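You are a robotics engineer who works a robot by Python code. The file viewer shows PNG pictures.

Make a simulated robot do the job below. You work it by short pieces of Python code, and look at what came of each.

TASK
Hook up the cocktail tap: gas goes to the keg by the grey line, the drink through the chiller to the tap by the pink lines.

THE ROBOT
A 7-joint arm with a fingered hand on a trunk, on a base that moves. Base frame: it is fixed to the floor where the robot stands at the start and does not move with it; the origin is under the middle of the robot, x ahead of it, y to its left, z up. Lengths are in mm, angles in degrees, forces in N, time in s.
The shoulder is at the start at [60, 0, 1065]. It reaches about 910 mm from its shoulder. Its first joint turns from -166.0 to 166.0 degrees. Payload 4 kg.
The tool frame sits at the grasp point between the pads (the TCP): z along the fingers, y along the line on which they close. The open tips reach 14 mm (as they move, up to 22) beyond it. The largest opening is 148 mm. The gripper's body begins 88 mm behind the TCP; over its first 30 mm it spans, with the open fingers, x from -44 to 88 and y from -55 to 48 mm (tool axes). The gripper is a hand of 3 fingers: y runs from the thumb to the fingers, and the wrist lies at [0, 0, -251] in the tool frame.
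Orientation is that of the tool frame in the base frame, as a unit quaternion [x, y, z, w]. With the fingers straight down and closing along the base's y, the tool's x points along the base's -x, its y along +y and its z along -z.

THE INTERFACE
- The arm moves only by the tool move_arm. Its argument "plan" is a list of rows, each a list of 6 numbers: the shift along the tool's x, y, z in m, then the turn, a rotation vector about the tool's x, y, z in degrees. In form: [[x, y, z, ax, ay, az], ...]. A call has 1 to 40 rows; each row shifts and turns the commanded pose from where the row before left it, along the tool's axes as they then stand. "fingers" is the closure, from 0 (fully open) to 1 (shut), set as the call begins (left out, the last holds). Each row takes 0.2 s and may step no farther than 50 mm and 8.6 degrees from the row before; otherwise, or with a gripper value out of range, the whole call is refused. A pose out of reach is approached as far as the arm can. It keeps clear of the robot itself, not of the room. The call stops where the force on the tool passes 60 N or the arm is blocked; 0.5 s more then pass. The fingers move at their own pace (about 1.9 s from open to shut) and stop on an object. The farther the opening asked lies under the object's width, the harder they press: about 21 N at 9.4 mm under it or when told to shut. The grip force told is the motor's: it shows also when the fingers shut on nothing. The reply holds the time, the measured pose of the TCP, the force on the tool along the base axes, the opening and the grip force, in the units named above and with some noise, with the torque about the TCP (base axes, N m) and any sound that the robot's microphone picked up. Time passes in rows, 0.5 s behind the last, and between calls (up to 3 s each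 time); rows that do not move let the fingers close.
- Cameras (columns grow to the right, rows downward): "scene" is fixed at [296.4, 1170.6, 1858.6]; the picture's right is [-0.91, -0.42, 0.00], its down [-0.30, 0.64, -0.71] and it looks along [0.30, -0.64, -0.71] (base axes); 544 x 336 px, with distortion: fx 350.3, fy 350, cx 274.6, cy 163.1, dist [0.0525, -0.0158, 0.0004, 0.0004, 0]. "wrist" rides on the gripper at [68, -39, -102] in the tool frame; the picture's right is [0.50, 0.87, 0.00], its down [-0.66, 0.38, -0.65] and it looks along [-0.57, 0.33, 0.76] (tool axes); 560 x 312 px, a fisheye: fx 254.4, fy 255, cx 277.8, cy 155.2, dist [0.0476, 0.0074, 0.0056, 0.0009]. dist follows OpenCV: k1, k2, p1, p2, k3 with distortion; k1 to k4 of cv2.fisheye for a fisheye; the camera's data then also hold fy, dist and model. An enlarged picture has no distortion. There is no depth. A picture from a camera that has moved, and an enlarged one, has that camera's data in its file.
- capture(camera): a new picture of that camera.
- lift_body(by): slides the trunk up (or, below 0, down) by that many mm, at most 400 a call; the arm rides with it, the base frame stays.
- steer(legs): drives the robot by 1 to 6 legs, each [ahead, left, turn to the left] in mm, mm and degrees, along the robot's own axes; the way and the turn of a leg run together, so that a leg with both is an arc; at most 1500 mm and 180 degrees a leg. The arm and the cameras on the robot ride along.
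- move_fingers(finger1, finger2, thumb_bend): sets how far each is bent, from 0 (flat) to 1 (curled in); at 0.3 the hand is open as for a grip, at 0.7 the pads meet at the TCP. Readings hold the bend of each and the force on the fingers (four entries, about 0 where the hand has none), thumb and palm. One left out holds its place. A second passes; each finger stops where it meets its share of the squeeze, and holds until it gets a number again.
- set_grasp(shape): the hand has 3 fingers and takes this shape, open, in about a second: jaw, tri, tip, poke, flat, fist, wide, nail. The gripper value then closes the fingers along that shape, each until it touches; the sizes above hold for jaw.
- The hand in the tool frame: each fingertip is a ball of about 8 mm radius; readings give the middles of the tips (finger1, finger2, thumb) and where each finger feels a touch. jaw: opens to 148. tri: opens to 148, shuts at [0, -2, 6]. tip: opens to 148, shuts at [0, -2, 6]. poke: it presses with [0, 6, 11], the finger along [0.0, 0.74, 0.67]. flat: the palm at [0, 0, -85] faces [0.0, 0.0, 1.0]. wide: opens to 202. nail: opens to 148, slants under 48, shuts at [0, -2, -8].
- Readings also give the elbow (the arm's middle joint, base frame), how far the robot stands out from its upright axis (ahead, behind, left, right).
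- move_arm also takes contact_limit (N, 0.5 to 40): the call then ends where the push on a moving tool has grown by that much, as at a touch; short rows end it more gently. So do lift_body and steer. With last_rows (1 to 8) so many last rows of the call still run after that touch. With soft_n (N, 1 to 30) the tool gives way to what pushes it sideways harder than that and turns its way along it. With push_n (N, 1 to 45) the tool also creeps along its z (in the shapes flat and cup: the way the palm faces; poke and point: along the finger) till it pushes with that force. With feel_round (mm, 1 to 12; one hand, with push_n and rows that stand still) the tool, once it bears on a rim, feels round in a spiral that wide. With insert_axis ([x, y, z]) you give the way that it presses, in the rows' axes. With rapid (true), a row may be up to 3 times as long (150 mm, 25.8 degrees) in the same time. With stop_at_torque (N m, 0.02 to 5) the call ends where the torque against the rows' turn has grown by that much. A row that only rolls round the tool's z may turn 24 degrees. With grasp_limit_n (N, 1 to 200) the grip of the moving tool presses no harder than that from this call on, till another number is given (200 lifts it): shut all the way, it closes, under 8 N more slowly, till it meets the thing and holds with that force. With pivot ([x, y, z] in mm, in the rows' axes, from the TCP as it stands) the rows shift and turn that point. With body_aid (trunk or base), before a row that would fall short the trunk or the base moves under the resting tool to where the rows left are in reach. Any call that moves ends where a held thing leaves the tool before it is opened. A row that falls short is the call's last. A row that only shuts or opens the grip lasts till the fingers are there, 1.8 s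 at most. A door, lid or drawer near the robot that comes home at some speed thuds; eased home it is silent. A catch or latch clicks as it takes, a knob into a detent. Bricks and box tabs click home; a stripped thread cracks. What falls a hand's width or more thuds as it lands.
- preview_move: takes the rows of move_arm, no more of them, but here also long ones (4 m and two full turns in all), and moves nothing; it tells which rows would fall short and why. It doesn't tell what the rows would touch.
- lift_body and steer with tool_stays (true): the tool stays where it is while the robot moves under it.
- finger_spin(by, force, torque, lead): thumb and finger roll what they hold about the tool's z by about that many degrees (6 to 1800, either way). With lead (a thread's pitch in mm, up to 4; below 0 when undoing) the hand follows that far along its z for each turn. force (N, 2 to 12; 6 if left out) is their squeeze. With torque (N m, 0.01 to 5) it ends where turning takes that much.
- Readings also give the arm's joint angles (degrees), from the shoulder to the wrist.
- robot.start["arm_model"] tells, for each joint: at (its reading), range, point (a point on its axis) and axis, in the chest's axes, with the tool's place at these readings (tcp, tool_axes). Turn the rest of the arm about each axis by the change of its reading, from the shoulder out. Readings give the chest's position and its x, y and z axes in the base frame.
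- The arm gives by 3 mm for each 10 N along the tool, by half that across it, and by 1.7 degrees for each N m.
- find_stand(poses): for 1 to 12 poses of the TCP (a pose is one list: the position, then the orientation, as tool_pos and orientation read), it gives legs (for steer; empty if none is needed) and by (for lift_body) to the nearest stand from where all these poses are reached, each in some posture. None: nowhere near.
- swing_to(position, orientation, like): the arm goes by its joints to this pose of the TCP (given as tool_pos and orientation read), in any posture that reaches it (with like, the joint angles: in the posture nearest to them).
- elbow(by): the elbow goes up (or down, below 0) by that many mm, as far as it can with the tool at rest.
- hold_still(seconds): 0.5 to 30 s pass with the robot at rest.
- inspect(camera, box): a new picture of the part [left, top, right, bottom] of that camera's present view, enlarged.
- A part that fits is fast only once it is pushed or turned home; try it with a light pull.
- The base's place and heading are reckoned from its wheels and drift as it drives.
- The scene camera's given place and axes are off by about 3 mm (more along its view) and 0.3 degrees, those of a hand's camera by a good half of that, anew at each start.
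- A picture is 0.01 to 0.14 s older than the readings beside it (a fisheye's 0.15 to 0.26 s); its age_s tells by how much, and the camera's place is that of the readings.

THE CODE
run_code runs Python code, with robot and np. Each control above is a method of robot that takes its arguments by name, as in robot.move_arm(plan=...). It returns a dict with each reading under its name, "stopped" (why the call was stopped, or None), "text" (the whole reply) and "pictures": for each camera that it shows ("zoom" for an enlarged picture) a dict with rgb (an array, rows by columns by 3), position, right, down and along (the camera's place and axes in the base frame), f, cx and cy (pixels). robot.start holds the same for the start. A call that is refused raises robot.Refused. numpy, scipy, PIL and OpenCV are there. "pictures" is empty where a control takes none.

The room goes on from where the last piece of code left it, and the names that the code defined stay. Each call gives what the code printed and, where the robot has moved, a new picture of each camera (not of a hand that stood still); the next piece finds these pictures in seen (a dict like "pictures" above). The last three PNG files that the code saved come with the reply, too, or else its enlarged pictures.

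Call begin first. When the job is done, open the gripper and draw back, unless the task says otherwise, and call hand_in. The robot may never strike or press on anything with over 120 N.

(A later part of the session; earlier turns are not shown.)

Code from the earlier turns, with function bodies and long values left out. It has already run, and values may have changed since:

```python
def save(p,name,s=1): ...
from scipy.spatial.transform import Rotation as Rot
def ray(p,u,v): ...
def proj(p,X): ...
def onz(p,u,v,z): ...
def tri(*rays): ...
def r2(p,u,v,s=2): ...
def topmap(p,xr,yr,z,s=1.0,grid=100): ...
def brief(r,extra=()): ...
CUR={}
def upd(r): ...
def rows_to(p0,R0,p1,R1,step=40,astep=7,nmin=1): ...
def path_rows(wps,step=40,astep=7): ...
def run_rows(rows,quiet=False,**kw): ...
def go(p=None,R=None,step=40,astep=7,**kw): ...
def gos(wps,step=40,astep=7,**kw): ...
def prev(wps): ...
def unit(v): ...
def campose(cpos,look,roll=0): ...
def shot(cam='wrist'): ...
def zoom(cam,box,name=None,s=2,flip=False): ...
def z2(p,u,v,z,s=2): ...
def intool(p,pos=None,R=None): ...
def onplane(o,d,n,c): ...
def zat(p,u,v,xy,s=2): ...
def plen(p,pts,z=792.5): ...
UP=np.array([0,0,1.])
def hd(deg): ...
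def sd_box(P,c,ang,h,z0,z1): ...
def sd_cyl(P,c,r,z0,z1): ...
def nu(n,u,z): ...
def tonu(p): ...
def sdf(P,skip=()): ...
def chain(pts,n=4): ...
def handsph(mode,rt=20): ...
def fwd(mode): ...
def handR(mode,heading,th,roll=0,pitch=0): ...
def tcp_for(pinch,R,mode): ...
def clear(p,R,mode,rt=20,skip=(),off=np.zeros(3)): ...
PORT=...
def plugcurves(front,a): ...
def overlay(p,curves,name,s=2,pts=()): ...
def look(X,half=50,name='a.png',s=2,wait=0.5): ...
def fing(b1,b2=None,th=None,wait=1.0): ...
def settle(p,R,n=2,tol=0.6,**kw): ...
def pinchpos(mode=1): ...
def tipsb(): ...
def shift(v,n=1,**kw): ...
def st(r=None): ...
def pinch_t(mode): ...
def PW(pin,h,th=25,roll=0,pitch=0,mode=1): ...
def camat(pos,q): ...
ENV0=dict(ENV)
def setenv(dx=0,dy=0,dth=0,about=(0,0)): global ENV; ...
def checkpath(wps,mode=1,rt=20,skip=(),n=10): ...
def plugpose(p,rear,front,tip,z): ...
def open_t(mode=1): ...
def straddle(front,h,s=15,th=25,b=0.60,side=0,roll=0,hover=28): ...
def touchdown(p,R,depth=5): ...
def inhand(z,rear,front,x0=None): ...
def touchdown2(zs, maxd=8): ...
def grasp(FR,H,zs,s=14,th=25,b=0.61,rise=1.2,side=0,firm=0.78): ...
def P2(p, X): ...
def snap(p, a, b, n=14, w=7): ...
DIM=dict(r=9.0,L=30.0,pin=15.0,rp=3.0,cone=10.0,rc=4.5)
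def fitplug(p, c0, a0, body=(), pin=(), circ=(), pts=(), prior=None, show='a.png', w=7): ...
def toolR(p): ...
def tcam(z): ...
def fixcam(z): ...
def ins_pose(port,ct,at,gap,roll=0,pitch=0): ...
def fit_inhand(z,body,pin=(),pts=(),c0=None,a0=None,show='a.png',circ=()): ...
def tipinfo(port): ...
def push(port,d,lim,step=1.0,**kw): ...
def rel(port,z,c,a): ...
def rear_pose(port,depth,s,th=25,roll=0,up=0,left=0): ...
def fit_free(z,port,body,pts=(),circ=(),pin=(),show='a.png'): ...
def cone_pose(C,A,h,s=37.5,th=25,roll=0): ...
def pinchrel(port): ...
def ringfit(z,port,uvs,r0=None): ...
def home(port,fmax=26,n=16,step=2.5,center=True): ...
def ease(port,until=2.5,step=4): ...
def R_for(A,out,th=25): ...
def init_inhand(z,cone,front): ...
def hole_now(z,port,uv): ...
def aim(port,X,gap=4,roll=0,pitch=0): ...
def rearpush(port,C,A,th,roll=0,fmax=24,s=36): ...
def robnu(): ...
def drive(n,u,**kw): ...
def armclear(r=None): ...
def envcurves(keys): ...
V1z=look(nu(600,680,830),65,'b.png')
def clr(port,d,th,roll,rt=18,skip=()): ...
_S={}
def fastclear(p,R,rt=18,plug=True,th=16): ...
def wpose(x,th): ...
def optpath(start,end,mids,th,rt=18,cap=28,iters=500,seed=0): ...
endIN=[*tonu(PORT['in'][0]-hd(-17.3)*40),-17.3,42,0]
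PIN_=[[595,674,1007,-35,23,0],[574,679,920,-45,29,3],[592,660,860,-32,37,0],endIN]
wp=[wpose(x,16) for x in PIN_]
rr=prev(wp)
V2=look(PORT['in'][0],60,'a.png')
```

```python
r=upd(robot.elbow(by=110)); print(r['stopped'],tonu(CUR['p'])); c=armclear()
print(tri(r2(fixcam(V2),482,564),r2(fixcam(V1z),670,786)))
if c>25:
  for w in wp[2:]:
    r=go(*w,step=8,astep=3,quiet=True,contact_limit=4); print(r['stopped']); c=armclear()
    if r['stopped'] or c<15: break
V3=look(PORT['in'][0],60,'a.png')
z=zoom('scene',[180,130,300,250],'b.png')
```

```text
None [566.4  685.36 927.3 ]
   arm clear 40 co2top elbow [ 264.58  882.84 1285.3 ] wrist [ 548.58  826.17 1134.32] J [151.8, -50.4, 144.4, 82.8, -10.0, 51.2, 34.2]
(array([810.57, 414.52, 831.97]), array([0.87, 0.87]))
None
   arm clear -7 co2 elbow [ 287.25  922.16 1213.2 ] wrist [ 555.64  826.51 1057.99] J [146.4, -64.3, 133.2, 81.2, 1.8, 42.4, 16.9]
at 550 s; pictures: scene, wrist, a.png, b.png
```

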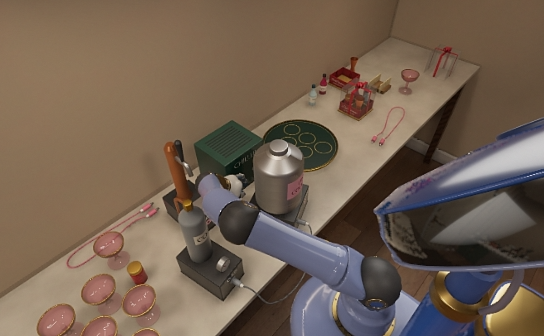

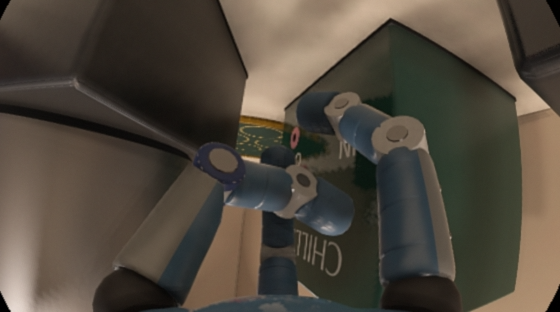

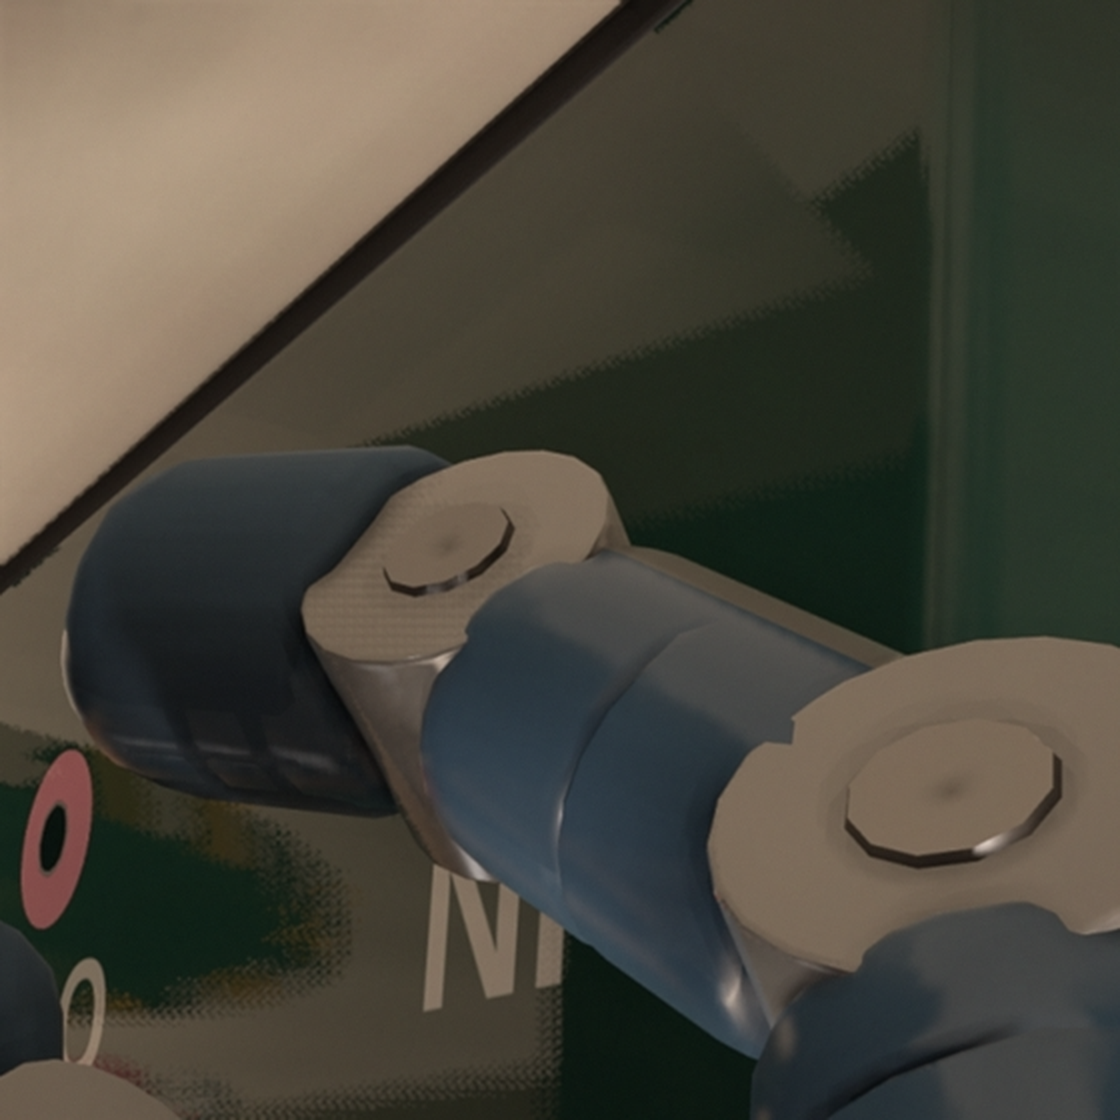

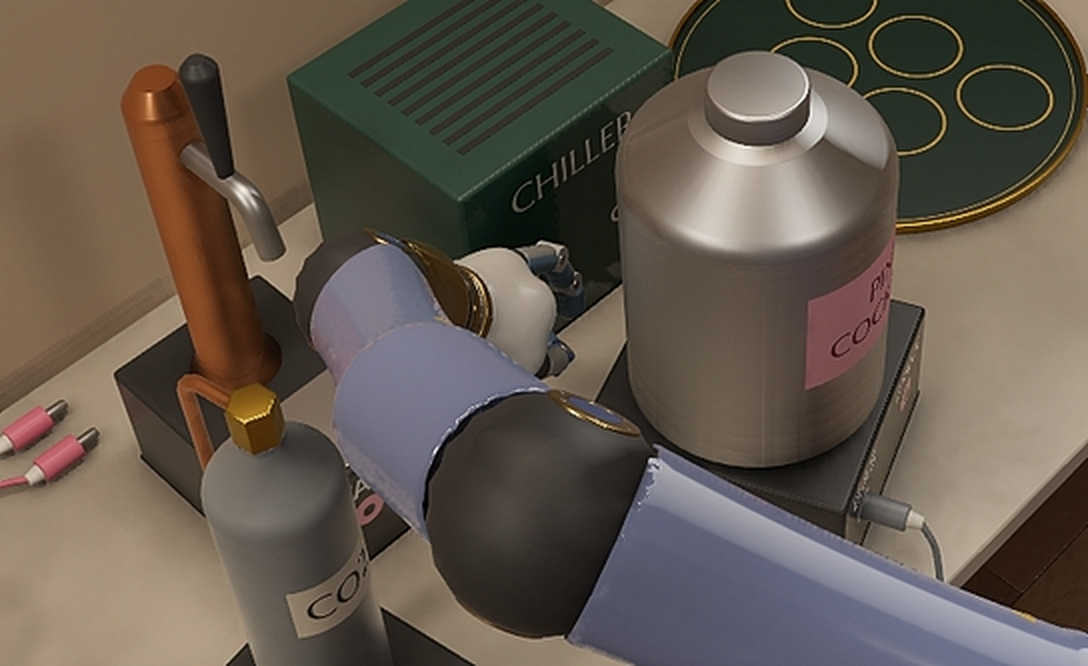

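```python
print('OUT',tri(r2(fixcam(V3),55,838),r2(fixcam(V1z),513,1095)))
r=upd(robot.elbow(by=60)); armclear()
for w in (wp[1],wp[0],PW(nu(520,760,1200),-25,th=16)):
    r=go(*w,step=10,astep=3,quiet=True,contact_limit=5); print(r['stopped']); armclear()
    if r['stopped']: break
r=go(*PW(nu(330,770,1230),-18,th=20),step=20); armclear()
```

```text
OUT (array([780.78, 315.44, 830.96]), array([0.37, 0.37]))
   arm clear 3 co2 elbow [ 290.83  897.26 1235.8 ] wrist [ 555.6   826.19 1058.52] J [151.4, -60.3, 142.7, 81.3, -11.9, 42.8, 26.1]
None
   arm clear 31 co2top elbow [ 262.43  914.08 1264.1 ] wrist [ 550.55  826.4  1134.08] J [145.1, -55.5, 131.5, 82.4, 4.8, 50.9, 24.3]
None
   arm clear 74 handle elbow [ 249.53  897.02 1294.9 ] wrist [ 550.47  789.62 1235.8 ] J [145.1, -49.6, 122.0, 78.1, 18.3, 57.0, -0.5]
None
   arm clear 297 handle elbow [ 130.19  838.23 1401.7 ] wrist [ 442.07  766.45 1450.  ] J [136.5, -20.2, 119.3, 77.3, 20.0, 76.4, -7.6]
t 571.1 pos [544.0, 636.7, 1236.8] q [0.798, 0.579, 0.097, 0.14] F [-0.3, -0.3, -0.3] T [0.0, -0.04, 0.02] open 35.4 gf 0.0 stop None joint angles:[117.4, 31.6, 145.6, 108.4, -27.6, 81.2, 30.2]
   arm clear 332 keg elbow [ -39.75  625.28 1391.4 ] wrist [ 239.14  774.75 1473.25] J [117.4, 31.6, 145.6, 108.4, -27.6, 81.2, 30.2]
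at 571 s; pictures: scene, wrist
```

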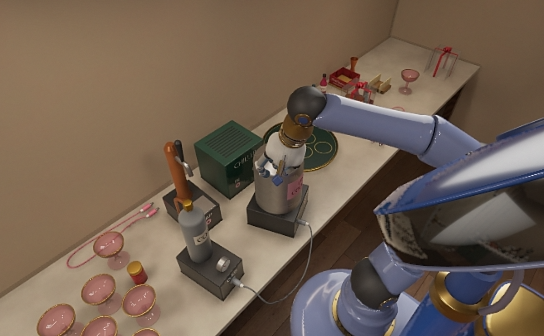

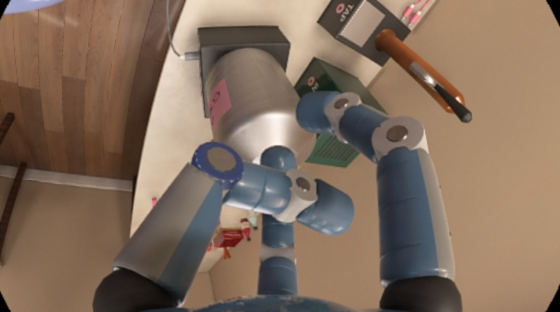

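```python
p,R=PW(nu(440,770,1300),-18,th=15)
r=go(p,R,step=20)
r=upd(robot.swing_to(position=[float(v) for v in p],orientation=[float(v) for v in R.as_quat()],like=[0,10,0,70,0,85,0])); brief(r); armclear()
```

```text
t 572.9 pos [648.0, 598.7, 1310.3] q [0.803, 0.582, 0.077, 0.104] F [-0.6, -0.3, -1.1] T [-0.02, -0.03, 0.02] open 35.5 gf 0.0 stop None joint angles:[116.3, -11.3, 101.2, 70.0, 14.7, 92.8, -10.4]
t 576.2 pos [647.2, 601.3, 1308.4] q [0.802, 0.583, 0.076, 0.104] F [0.0, 0.3, -1.1] T [0.0, -0.03, 0.01] open 35.7 gf 0.1 stop None
   arm clear 329 keg elbow [  67.01  764.8  1426.9 ] wrist [ 368.27  770.39 1551.07] J [5.2, 3.7, 5.6, 70.1, -0.5, 91.4, 0.6]
at 576 s; pictures: scene, wrist
```

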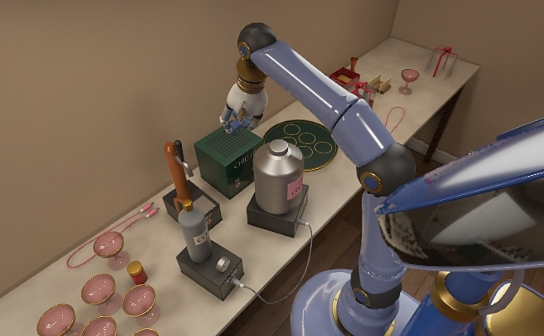

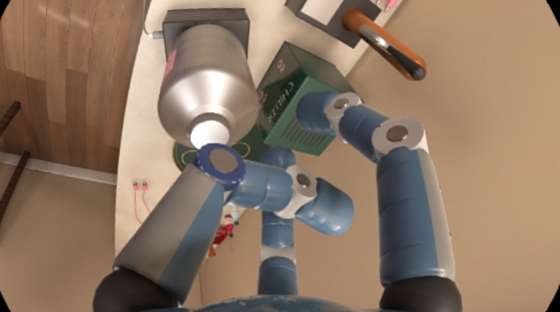

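```python
PORT['in']=(np.array([811,413.5,831]),-17.3);PORT['out']=(np.array([780.8,314.5,831]),-17.3);PORT['tap']=(np.array([820.3,608.5,831]),-17.0)
endIN=[*tonu(PORT['in'][0]-hd(-17.3)*40),-17.3,42,0]
PIN_=[[560,720,1150,-25,10,0],[595,674,1007,-33,22,0],[580,676,920,-38,28,2],[596,657,860,-27,36,0],endIN]
wp=[wpose(x,16) for x in PIN_];checkpath(wp,rt=18);rr=prev(wp)
assert 'every row' in rr['text']
for i,w in enumerate(wp):
    r=go(*w,step=10,astep=3,quiet=True,**({'contact_limit':4} if i>1 else {})); print(r['stopped']); c=armclear()
    if r['stopped'] or c<15: break
V3=look(PORT['in'][0],60,'a.png')
z=zoom('scene',[180,130,300,250],'b.png')
```

```text
clearance [(87.4, 'handle', 'f1'), (36.9, 'keg', 'th'), (27.6, 'keg', 'palm'), (19.7, 'kegbase', 'th'), (3.9, 'kegbase', 'th')]
every row is in reach
fingertips at the last pose, as now bent (base frame): [[783.0, 438.0, 823.0], [775.0, 414.0, 846.0], [794.0, 455.0, 870.0]]
None
   arm clear 226 handle elbow [ 164.23  765.24 1395.  ] wrist [ 488.83  770.31 1395.63] J [2.2, 20.7, 3.2, 75.6, -13.8, 69.3, 9.9]
None
   arm clear 82 handle elbow [ 236.03  783.04 1344.9 ] wrist [ 544.48  784.53 1238.53] J [-4.4, 35.8, -4.3, 79.6, -26.9, 57.1, 26.3]
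None
   arm clear 49 spout elbow [ 267.63  818.39 1309.  ] wrist [ 541.05  815.59 1134.85] J [-12.2, 44.2, -10.9, 85.4, -33.5, 50.9, 43.1]
None
   arm clear 31 co2 elbow [ 295.88  830.51 1269.4 ] wrist [ 545.79  814.87 1063.53] J [-13.6, 52.6, -13.7, 84.7, -41.4, 43.6, 40.7]
None
   arm clear 31 co2 elbow [ 303.99  846.13 1248.2 ] wrist [ 526.15  806.65 1015.27] J [-16.8, 56.8, -18.7, 88.7, -52.7, 34.5, 45.6]
at 594 s; pictures: scene, wrist, a.png, b.png
```

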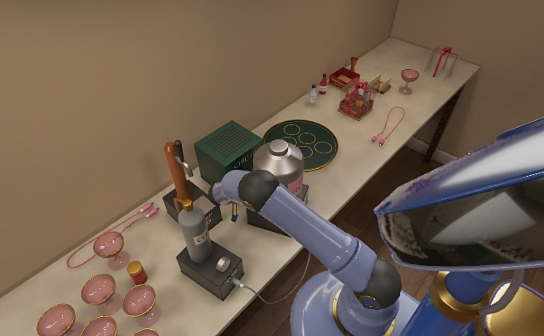

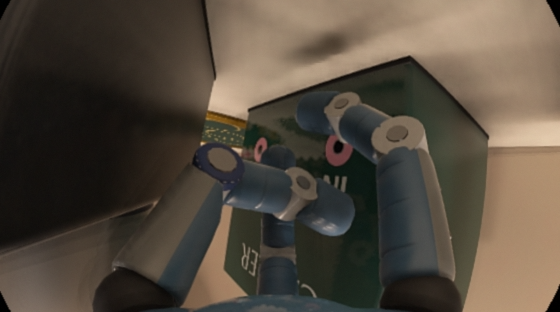

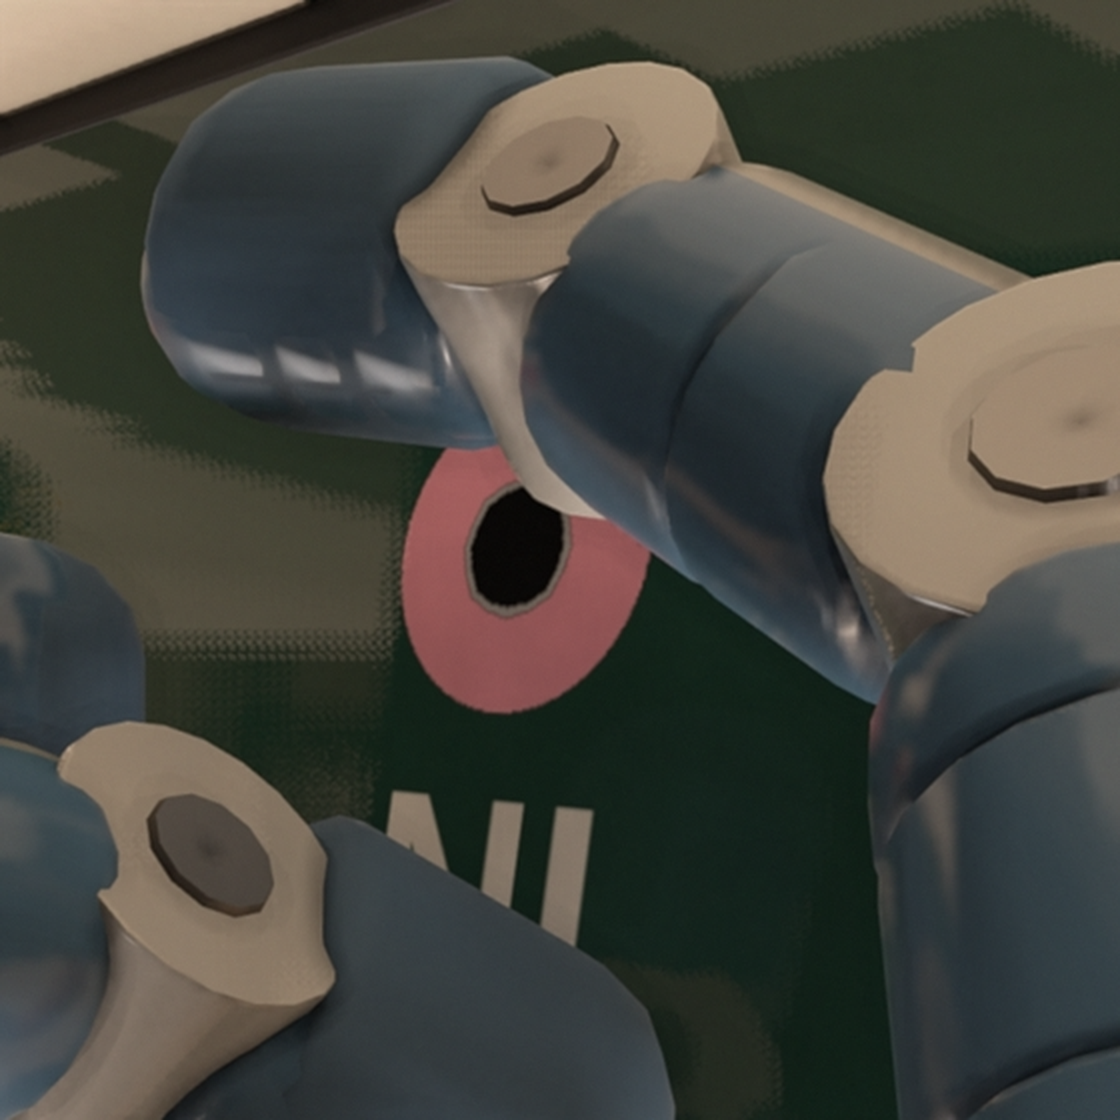

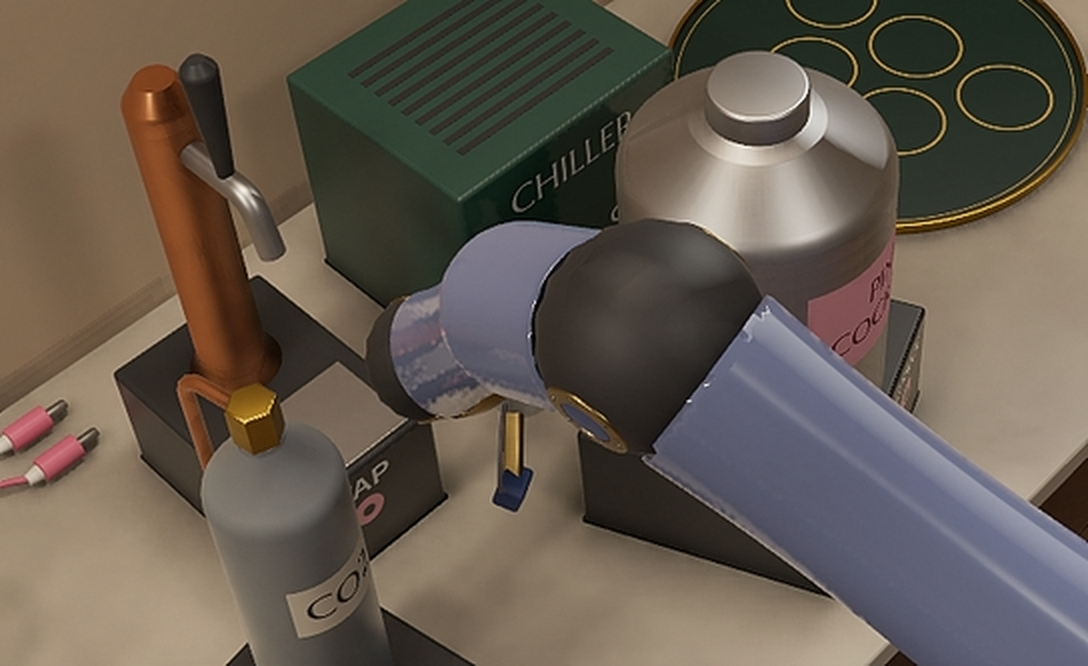

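```python
X,e=tri(r2(fixcam(V3),517,549),r2(fixcam(V2),482,564),r2(fixcam(V1z),670,786));print(X,e)
print(onplane(*r2(fixcam(V3),517,549),hd(-17.3),PORT['in'][0]@hd(-17.3)))
ringfit(V3,'in',[(402,580),(445,450),(500,714),(430,675),(580,675),(650,552),(620,630)])
for w in wp[-2::-1]:
    r=go(*w,step=10,astep=3,quiet=True); armclear()
r=go(*PW(nu(420,740,1250),-10,th=20),step=20); armclear()
r=upd(robot.steer(legs=[[-70,0,0]])); r=drive(-110,230)
wp=[PW(nu(400,100,1080),40),PW([365,-118,890],83)];checkpath(wp);rr=prev(wp)
```

```text
[810.89 412.55 830.15] [0.55 0.69 1.21]
[810.54 412.03 830.05]
ring centre [-1.35 -1.07] r 12.151825449671803 rms 0.11991083411078743
   arm clear 34 co2 elbow [ 294.21  825.24 1269.6 ] wrist [ 544.89  811.86 1060.32] J [-13.0, 52.5, -13.0, 84.9, -42.7, 43.5, 41.5]
   arm clear 50 spout elbow [ 266.83  816.98 1308.3 ] wrist [ 541.9   815.55 1137.8 ] J [-11.9, 43.8, -10.4, 85.2, -33.7, 51.3, 43.0]
   arm clear 82 handle elbow [ 235.46  789.05 1346.2 ] wrist [ 542.5   786.22 1237.07] J [-5.0, 35.6, -4.9, 80.2, -27.1, 56.7, 26.8]
   arm clear 223 handle elbow [ 167.33  764.76 1393.  ] wrist [ 492.75  772.3  1395.83] J [1.3, 21.1, 2.1, 74.9, -13.0, 69.7, 9.5]
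t 606.5 pos [617.1, 578.3, 1257.5] q [0.754, 0.634, 0.11, 0.133] F [-0.7, -0.7, 0.3] T [0.0, 0.02, -0.01] open 35.6 gf 0.0 stop None joint angles:[8.6, -6.4, 0.8, 91.6, 5.3, 75.7, -16.2]
   arm clear 331 keg elbow [   9.04  769.71 1431.6 ] wrist [ 326.16  728.19 1493.55] J [8.6, -6.4, 0.8, 91.6, 5.3, 75.7, -16.2]
drive None (array([-129.05,  226.6 ]), -18.2) tcp [ 331.6   189.65 1258.  ]
clearance [(222.8, 'gift', 'f2'), (105.0, 'table', 'f1')]
every row is in reach
fingertips at the last pose, as now bent (base frame): [[350.0, -114.0, 895.0], [383.0, -118.0, 895.0], [366.0, -118.0, 943.0]]
at 612 s; pictures: scene, wrist
```

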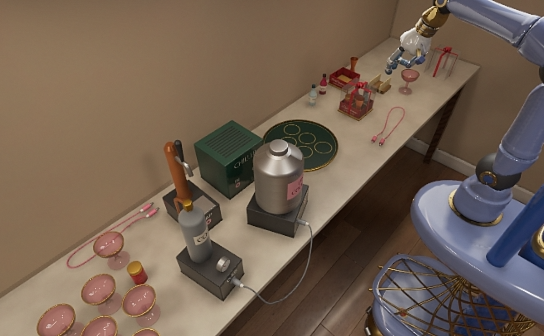

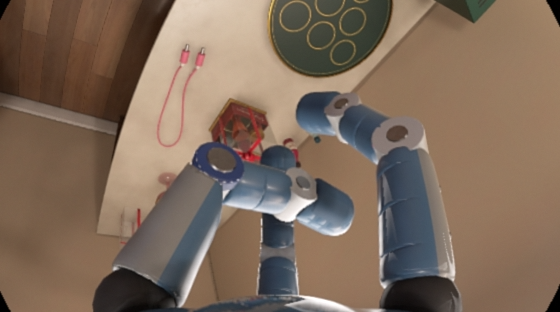

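```python
PORT['in']=(np.array([810.8,412.3,830.2]),-17.3)
pp=np.array([546.5,376,830.5]);h=5.5;L=np.cross(UP,hd(h))
fing(0.45,wait=0.5)
wp=[PW(nu(330,400,1050),0),PW(pp-hd(h)*75-L*10+[0,0,35],h)];checkpath(wp,rt=55);rr=prev(wp)
r=gos(wp,step=25,astep=5);armclear()
D1=look(pp,50,'a.png')
wp=[PW(pp-hd(h)*80-L*75+[0,0,25],h+50)];checkpath(wp,rt=55);rr=prev(wp)
r=gos(wp,step=20,astep=5);armclear()
D2=look(pp,50,'b.png')
wp=[PW(nu(370,250,900),70),PW([365,-125,875],83)];checkpath(wp,rt=55)
r=gos(wp,step=25,astep=5);armclear()
E1=look([382,-118,789],55,'c.png')
```

```text
bend [0.45, 0.45, 1.0] tips [[47.2, 26.9, 5.0], [-47.7, 27.1, 6.0], [0.7, 29.6, -38.4]] ff [0.0, 0.1, 0.1, 0.0, 0.0, 0.0] F [0.04, -0.21, -0.22]
clearance [(113.2, 'keg', 'f1'), (46.0, 'kegbase', 'f1')]
every row is in reach
fingertips at the last pose, as now bent (base frame): [[488.0, 406.0, 878.0], [497.0, 313.0, 878.0], [476.0, 358.0, 919.0]]
t 618.1 pos [465.2, 356.1, 871.6] q [0.658, 0.722, 0.159, 0.147] F [-0.6, 0.1, -0.1] T [0.01, 0.0, -0.02] open 49.2 gf 0.1 stop None joint angles:[-39.7, 28.5, -4.4, 124.3, -47.3, 4.4, 59.1]
   arm clear 161 keg elbow [  82.23  343.17 1366.5 ] wrist [ 236.22  440.33 1099.09] J [-39.7, 28.5, -4.4, 124.3, -47.3, 4.4, 59.1]
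clearance [(44.4, 'kegbase', 'f2')]
every row is in reach
fingertips at the last pose, as now bent (base frame): [[446.0, 336.0, 868.0], [524.0, 283.0, 868.0], [475.0, 295.0, 908.0]]
t 621.3 pos [470.9, 287.3, 861.5] q [0.288, 0.932, 0.209, 0.068] F [0.3, 0.8, -0.2] T [0.02, 0.01, -0.01] open 49.5 gf 0.0 stop None joint angles:[34.6, 54.7, 62.2, 117.4, -57.6, 27.9, -14.5]
   arm clear 198 keg elbow [ 184.99   86.91 1272.8 ] wrist [ 328.35  314.78 1088.25] J [34.6, 54.7, 62.2, 117.4, -57.6, 27.9, -14.5]
clearance [(64.9, 'kegbase', 'f2'), (97.4, 'table', 'f1')]
t 626.1 pos [365.7, -133.5, 883.0] q [0.06, 0.975, 0.216, 0.011] F [0.3, 0.0, 0.3] T [0.0, 0.02, 0.04] open 49.5 gf 0.1 stop None joint angles:[67.4, 77.9, 74.5, 68.3, -48.7, 87.2, -106.1]
   arm clear 164 gift elbow [  90.8   -70.52 1158.3 ] wrist [ 409.88 -119.19 1110.54] J [67.4, 77.9, 74.5, 68.3, -48.7, 87.2, -106.1]
at 627 s; pictures: scene, wrist, a.png, b.png, c.png
```

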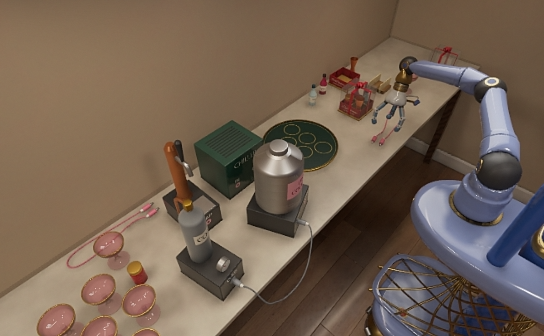

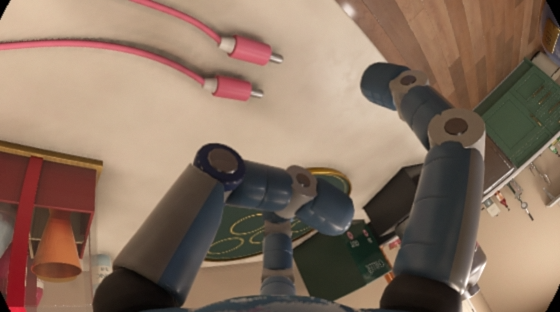

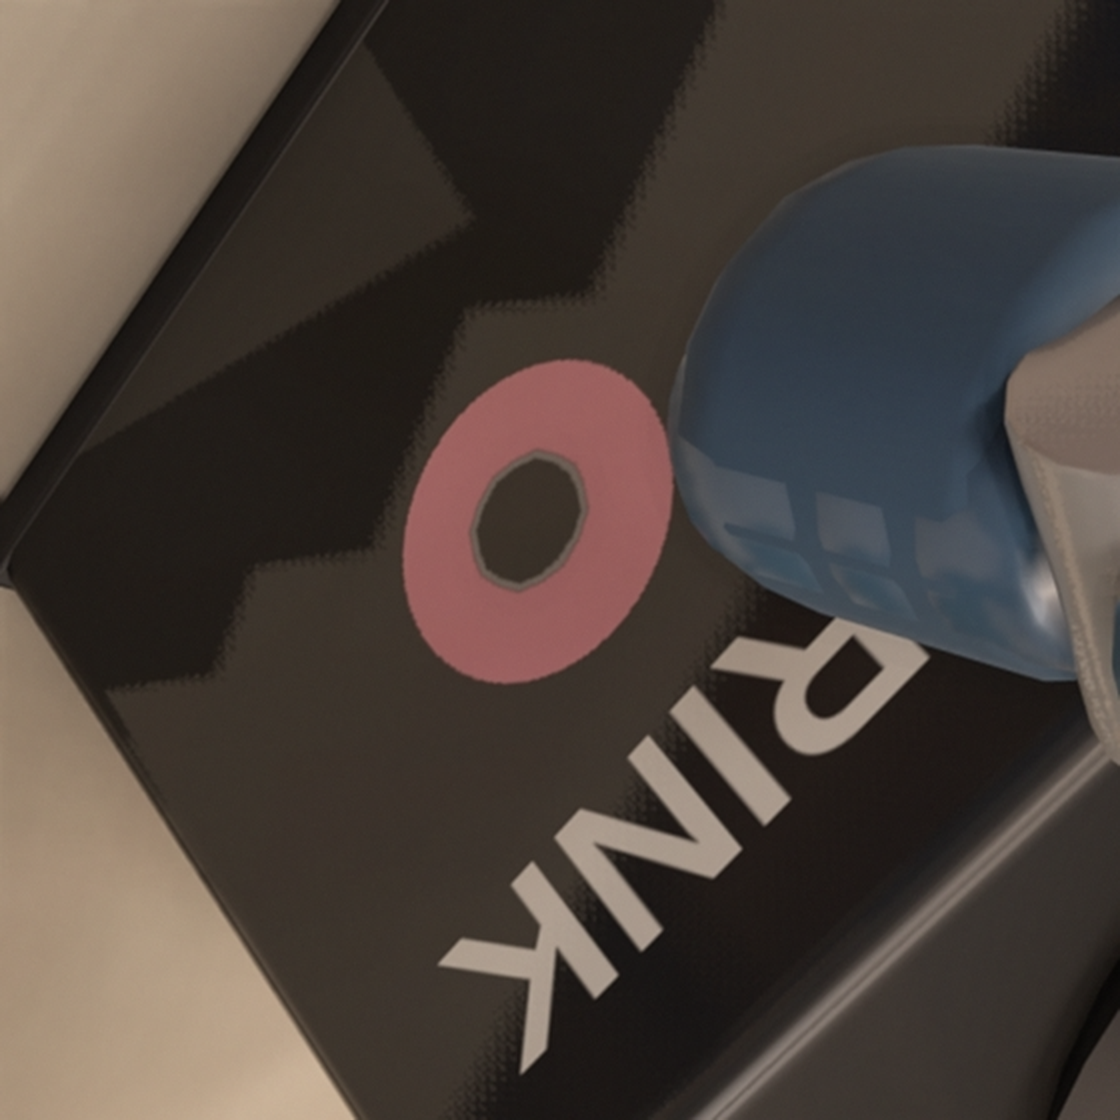

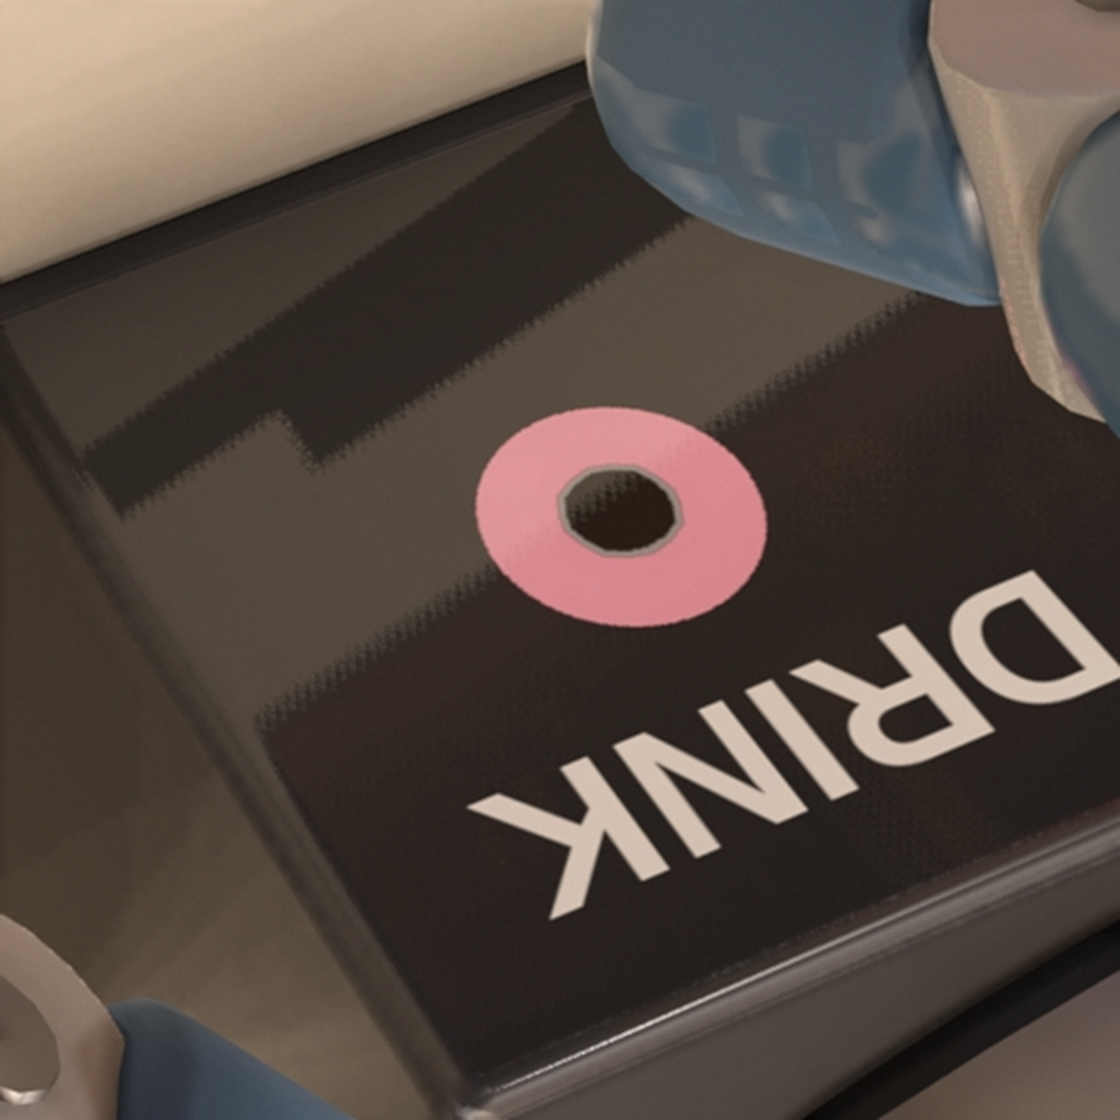

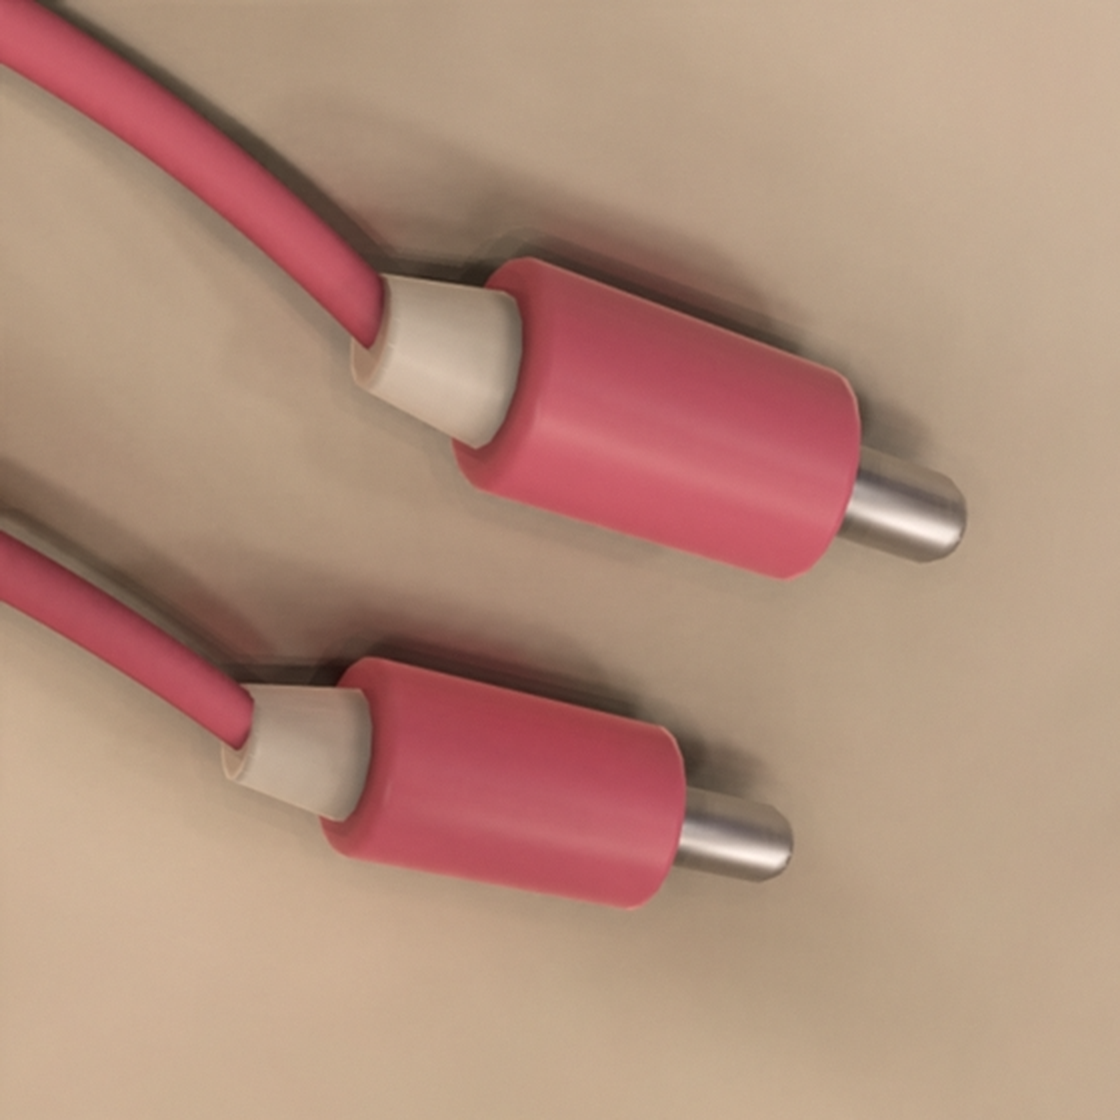

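```python
DIM['rp']=4.0
X,e=tri(r2(fixcam(D1),529,520),r2(fixcam(D2),620,510));print(X,e)
A=z2(fixcam(D2),0,284,780);B=z2(fixcam(D2),583,62,780);print(np.degrees(np.arctan2(*(B-A)[[1,0]]))-90)
PORT['drink']=(X,5.3)
def fit_lying(z,zs,cone,tip,body,pin=(),circ=(),show='a.png'):
    t=fixcam(z);P=[z2(t,*uv,zs+9) for uv in(cone,tip)];a=unit(P[1]-P[0])
    c,a=fitplug(t,P[0]+a*40,a,body=body,pin=pin,pts=[(-40,cone),(15,tip)],circ=circ,prior=lambda c,a:[(c[2]-15*a[2]-zs-9)/0.2,a[2]/0.01],show=show)
    h=np.degrees(np.arctan2(a[1],a[0]));print('heading %.1f pitch %.1f'%(h,np.degrees(np.arcsin(a[2]))),tonu(c)); c=c-a*15+hd(h)*15; c[2]=zs+9; return c,h
FR,H=fit_lying(E1,780,(370,331),(955,523),[((540,260),(835,369)),((485,491),(775,577))],[((868,449),(935,472)),((845,540),(910,559))])
FRb,Hb=fit_lying(E1,780,(238,733),(785,848),[((385,659),(660,726)),((355,858),(620,907))],show=None)
p,R=straddle(FR,H,s=15,b=0.61,side=1)
E2=look(FR-hd(H)*12,55,'b.png')
```

```text
[539.37 381.3  830.85] [0.47 0.47]
5.148737870926823
fit rms 0.79 front [ 365.63 -104.26  789.01] axis [ 7.71 99.7   0.55]
heading 85.6 pitch 0.3 [380.    12.5  789.01]
fit rms 0.85 front [ 403.02 -106.72  788.65] axis [ 6.94 99.76  0.72]
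heading 86.0 pitch 0.4 [416.35  21.59 788.65]
bend [0.61, 0.61, 1.0] tips [[21.1, 12.6, 5.5], [-21.3, 11.7, 5.6], [-0.1, 27.5, -38.6]] ff [0.1, 0.1, 0.0, 0.0, 0.1, 0.1] F [0.16, 0.04, -0.47]
t 629.8 pos [361.6, -130.7, 819.3] q [0.039, 0.976, 0.216, 0.006] F [-0.2, 0.2, -0.5] T [-0.02, 0.03, 0.01] open 36.5 gf 0.1 stop None joint angles:[66.6, 83.2, 71.5, 68.1, -52.2, 83.5, -109.6]
at 631 s; pictures: scene, wrist, a.png, b.png
```

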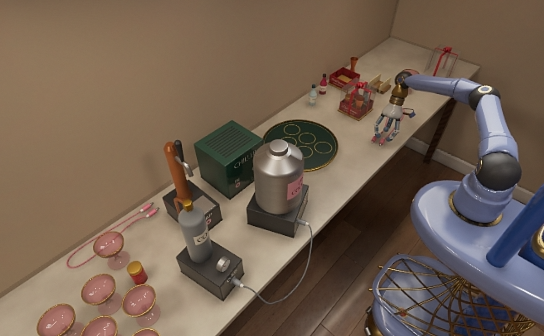

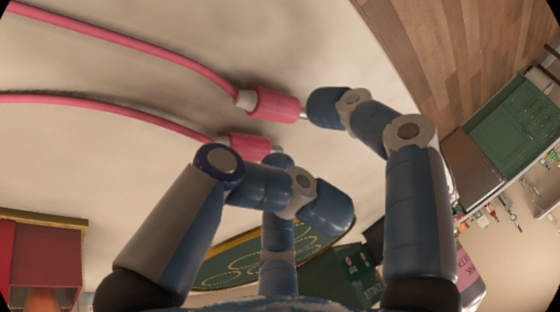

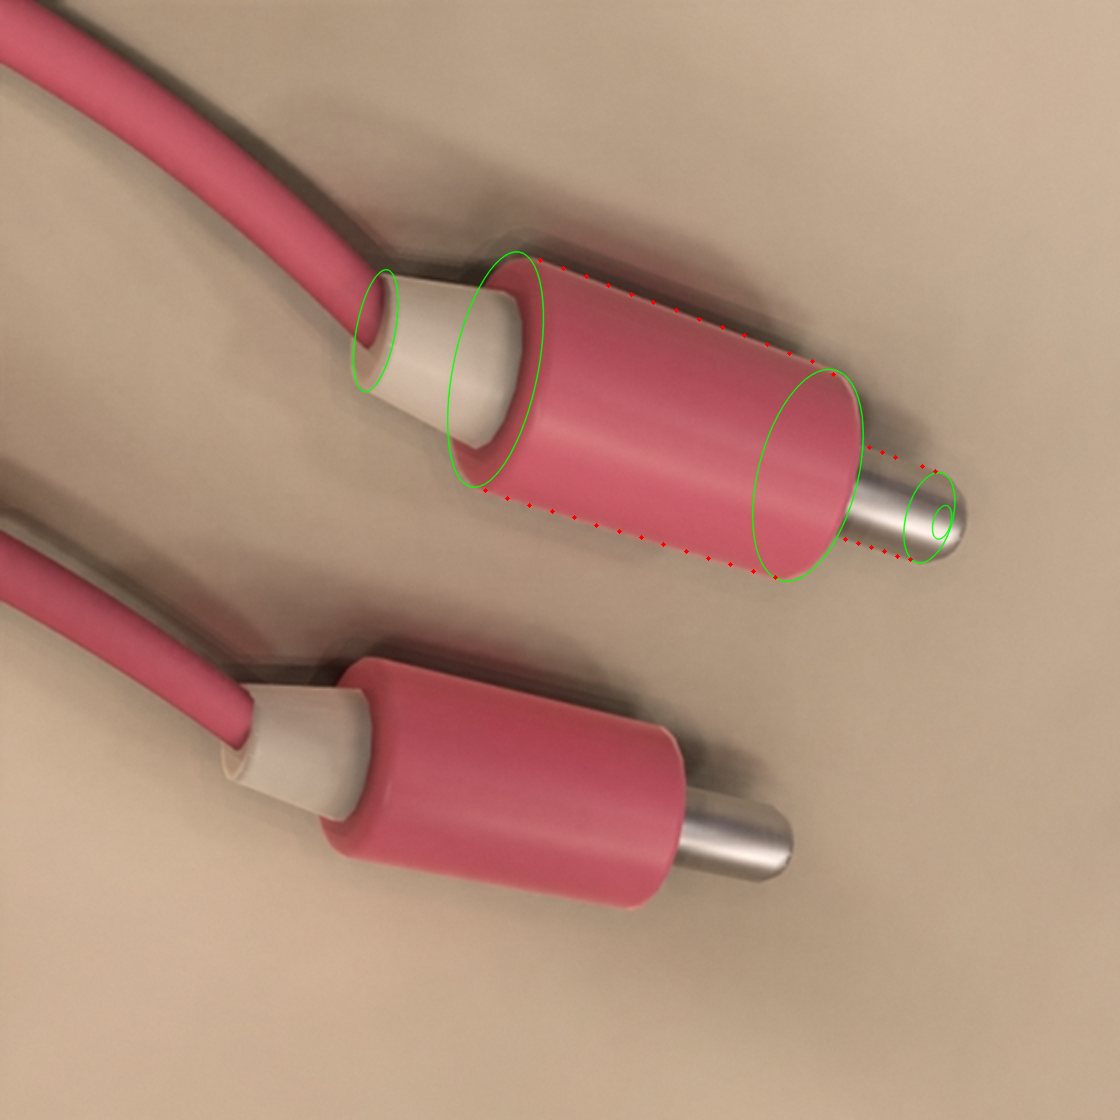

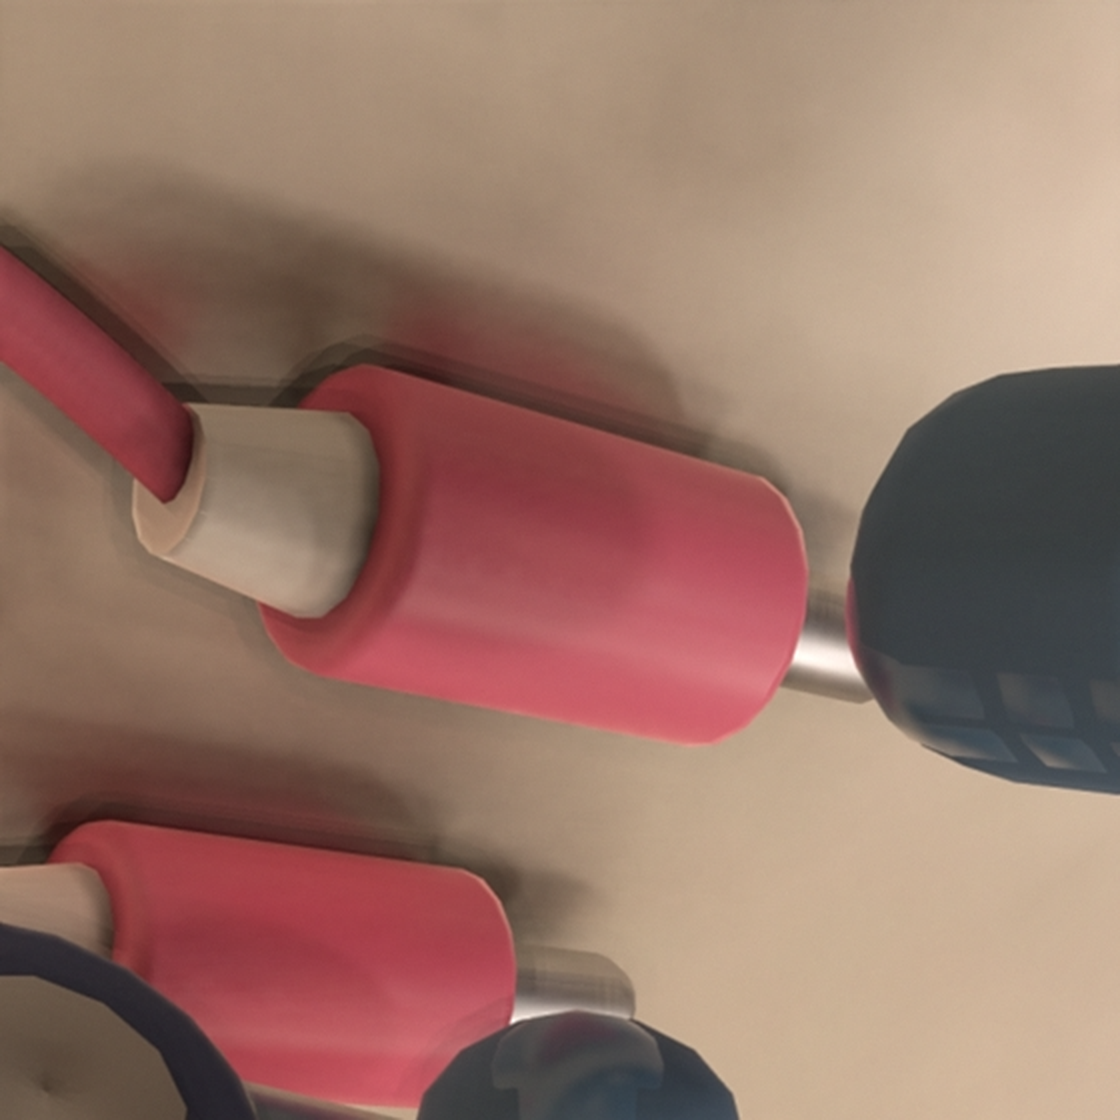

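```python
FR2,H2_=fit_lying(E2,780,(170,480),(885,660),[((390,369),(755,473)),((320,677),(680,743))],show=None)
FR=(FR+FR2)/2;H=(H+H2_)/2
grasp(FR,H,780,s=15,th=28,side=0.8,rise=1.5)
E3=look(pinchpos(),55,'a.png')
```

```text
fit rms 0.74 front [ 364.92 -104.18  789.66] axis [ 6.59 99.77  1.68]
heading 86.2 pitch 1.0 [379.3   12.36 789.66]
bend [0.61, 0.61, 1.0] tips [[21.1, 12.6, 5.5], [-21.3, 11.7, 5.6], [0.1, 27.6, -37.7]] ff [0.0, 0.1, 0.0, 0.1, 0.1, 0.1] F [-0.37, -0.14, 0.26]
down: tips [ 9.84 11.05] touch [[23.9, 9.1, 15.8], [-22.0, 6.6, 16.2], None] F [0.27, -1.17, 5.3] [3.3, 2.2, 0.1, 0.0, 0.1, 0.1]
tips [11.4  10.29]
pos [362.0, -130.8, 794.1] bend [0.64, 0.62, 1.0] tips [[13.9, 8.3, 10.2], [-17.1, 8.9, 10.0], [0.0, 28.0, -38.3]] ff [10.7, 5.5, 0.1, 0.0, 0.0, 0.0] touch [[14.6, 5.8, 18.0], [-16.6, 7.1, 15.8], None] F [-0.91, 0.55, 13.37] T [0.16, 0.08, 0.0]
  !! stopped in row 3: the held thing left the tool; the commanded pose is now the measured one
pos [362.9, -131.2, 796.7] bend [0.66, 0.63, 1.0] tips [[13.3, 3.3, 8.9], [-16.3, 6.2, 11.5], [0.1, 28.2, -37.9]] ff [6.2, 6.8, 0.0, 0.0, 0.1, 0.0] touch [[9.6, 2.9, 10.3], [-11.3, 4.7, 11.7], None] F [-0.16, -0.18, 2.67] T [0.06, -0.02, 0.01]
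at 648 s; pictures: scene, wrist, a.png
```

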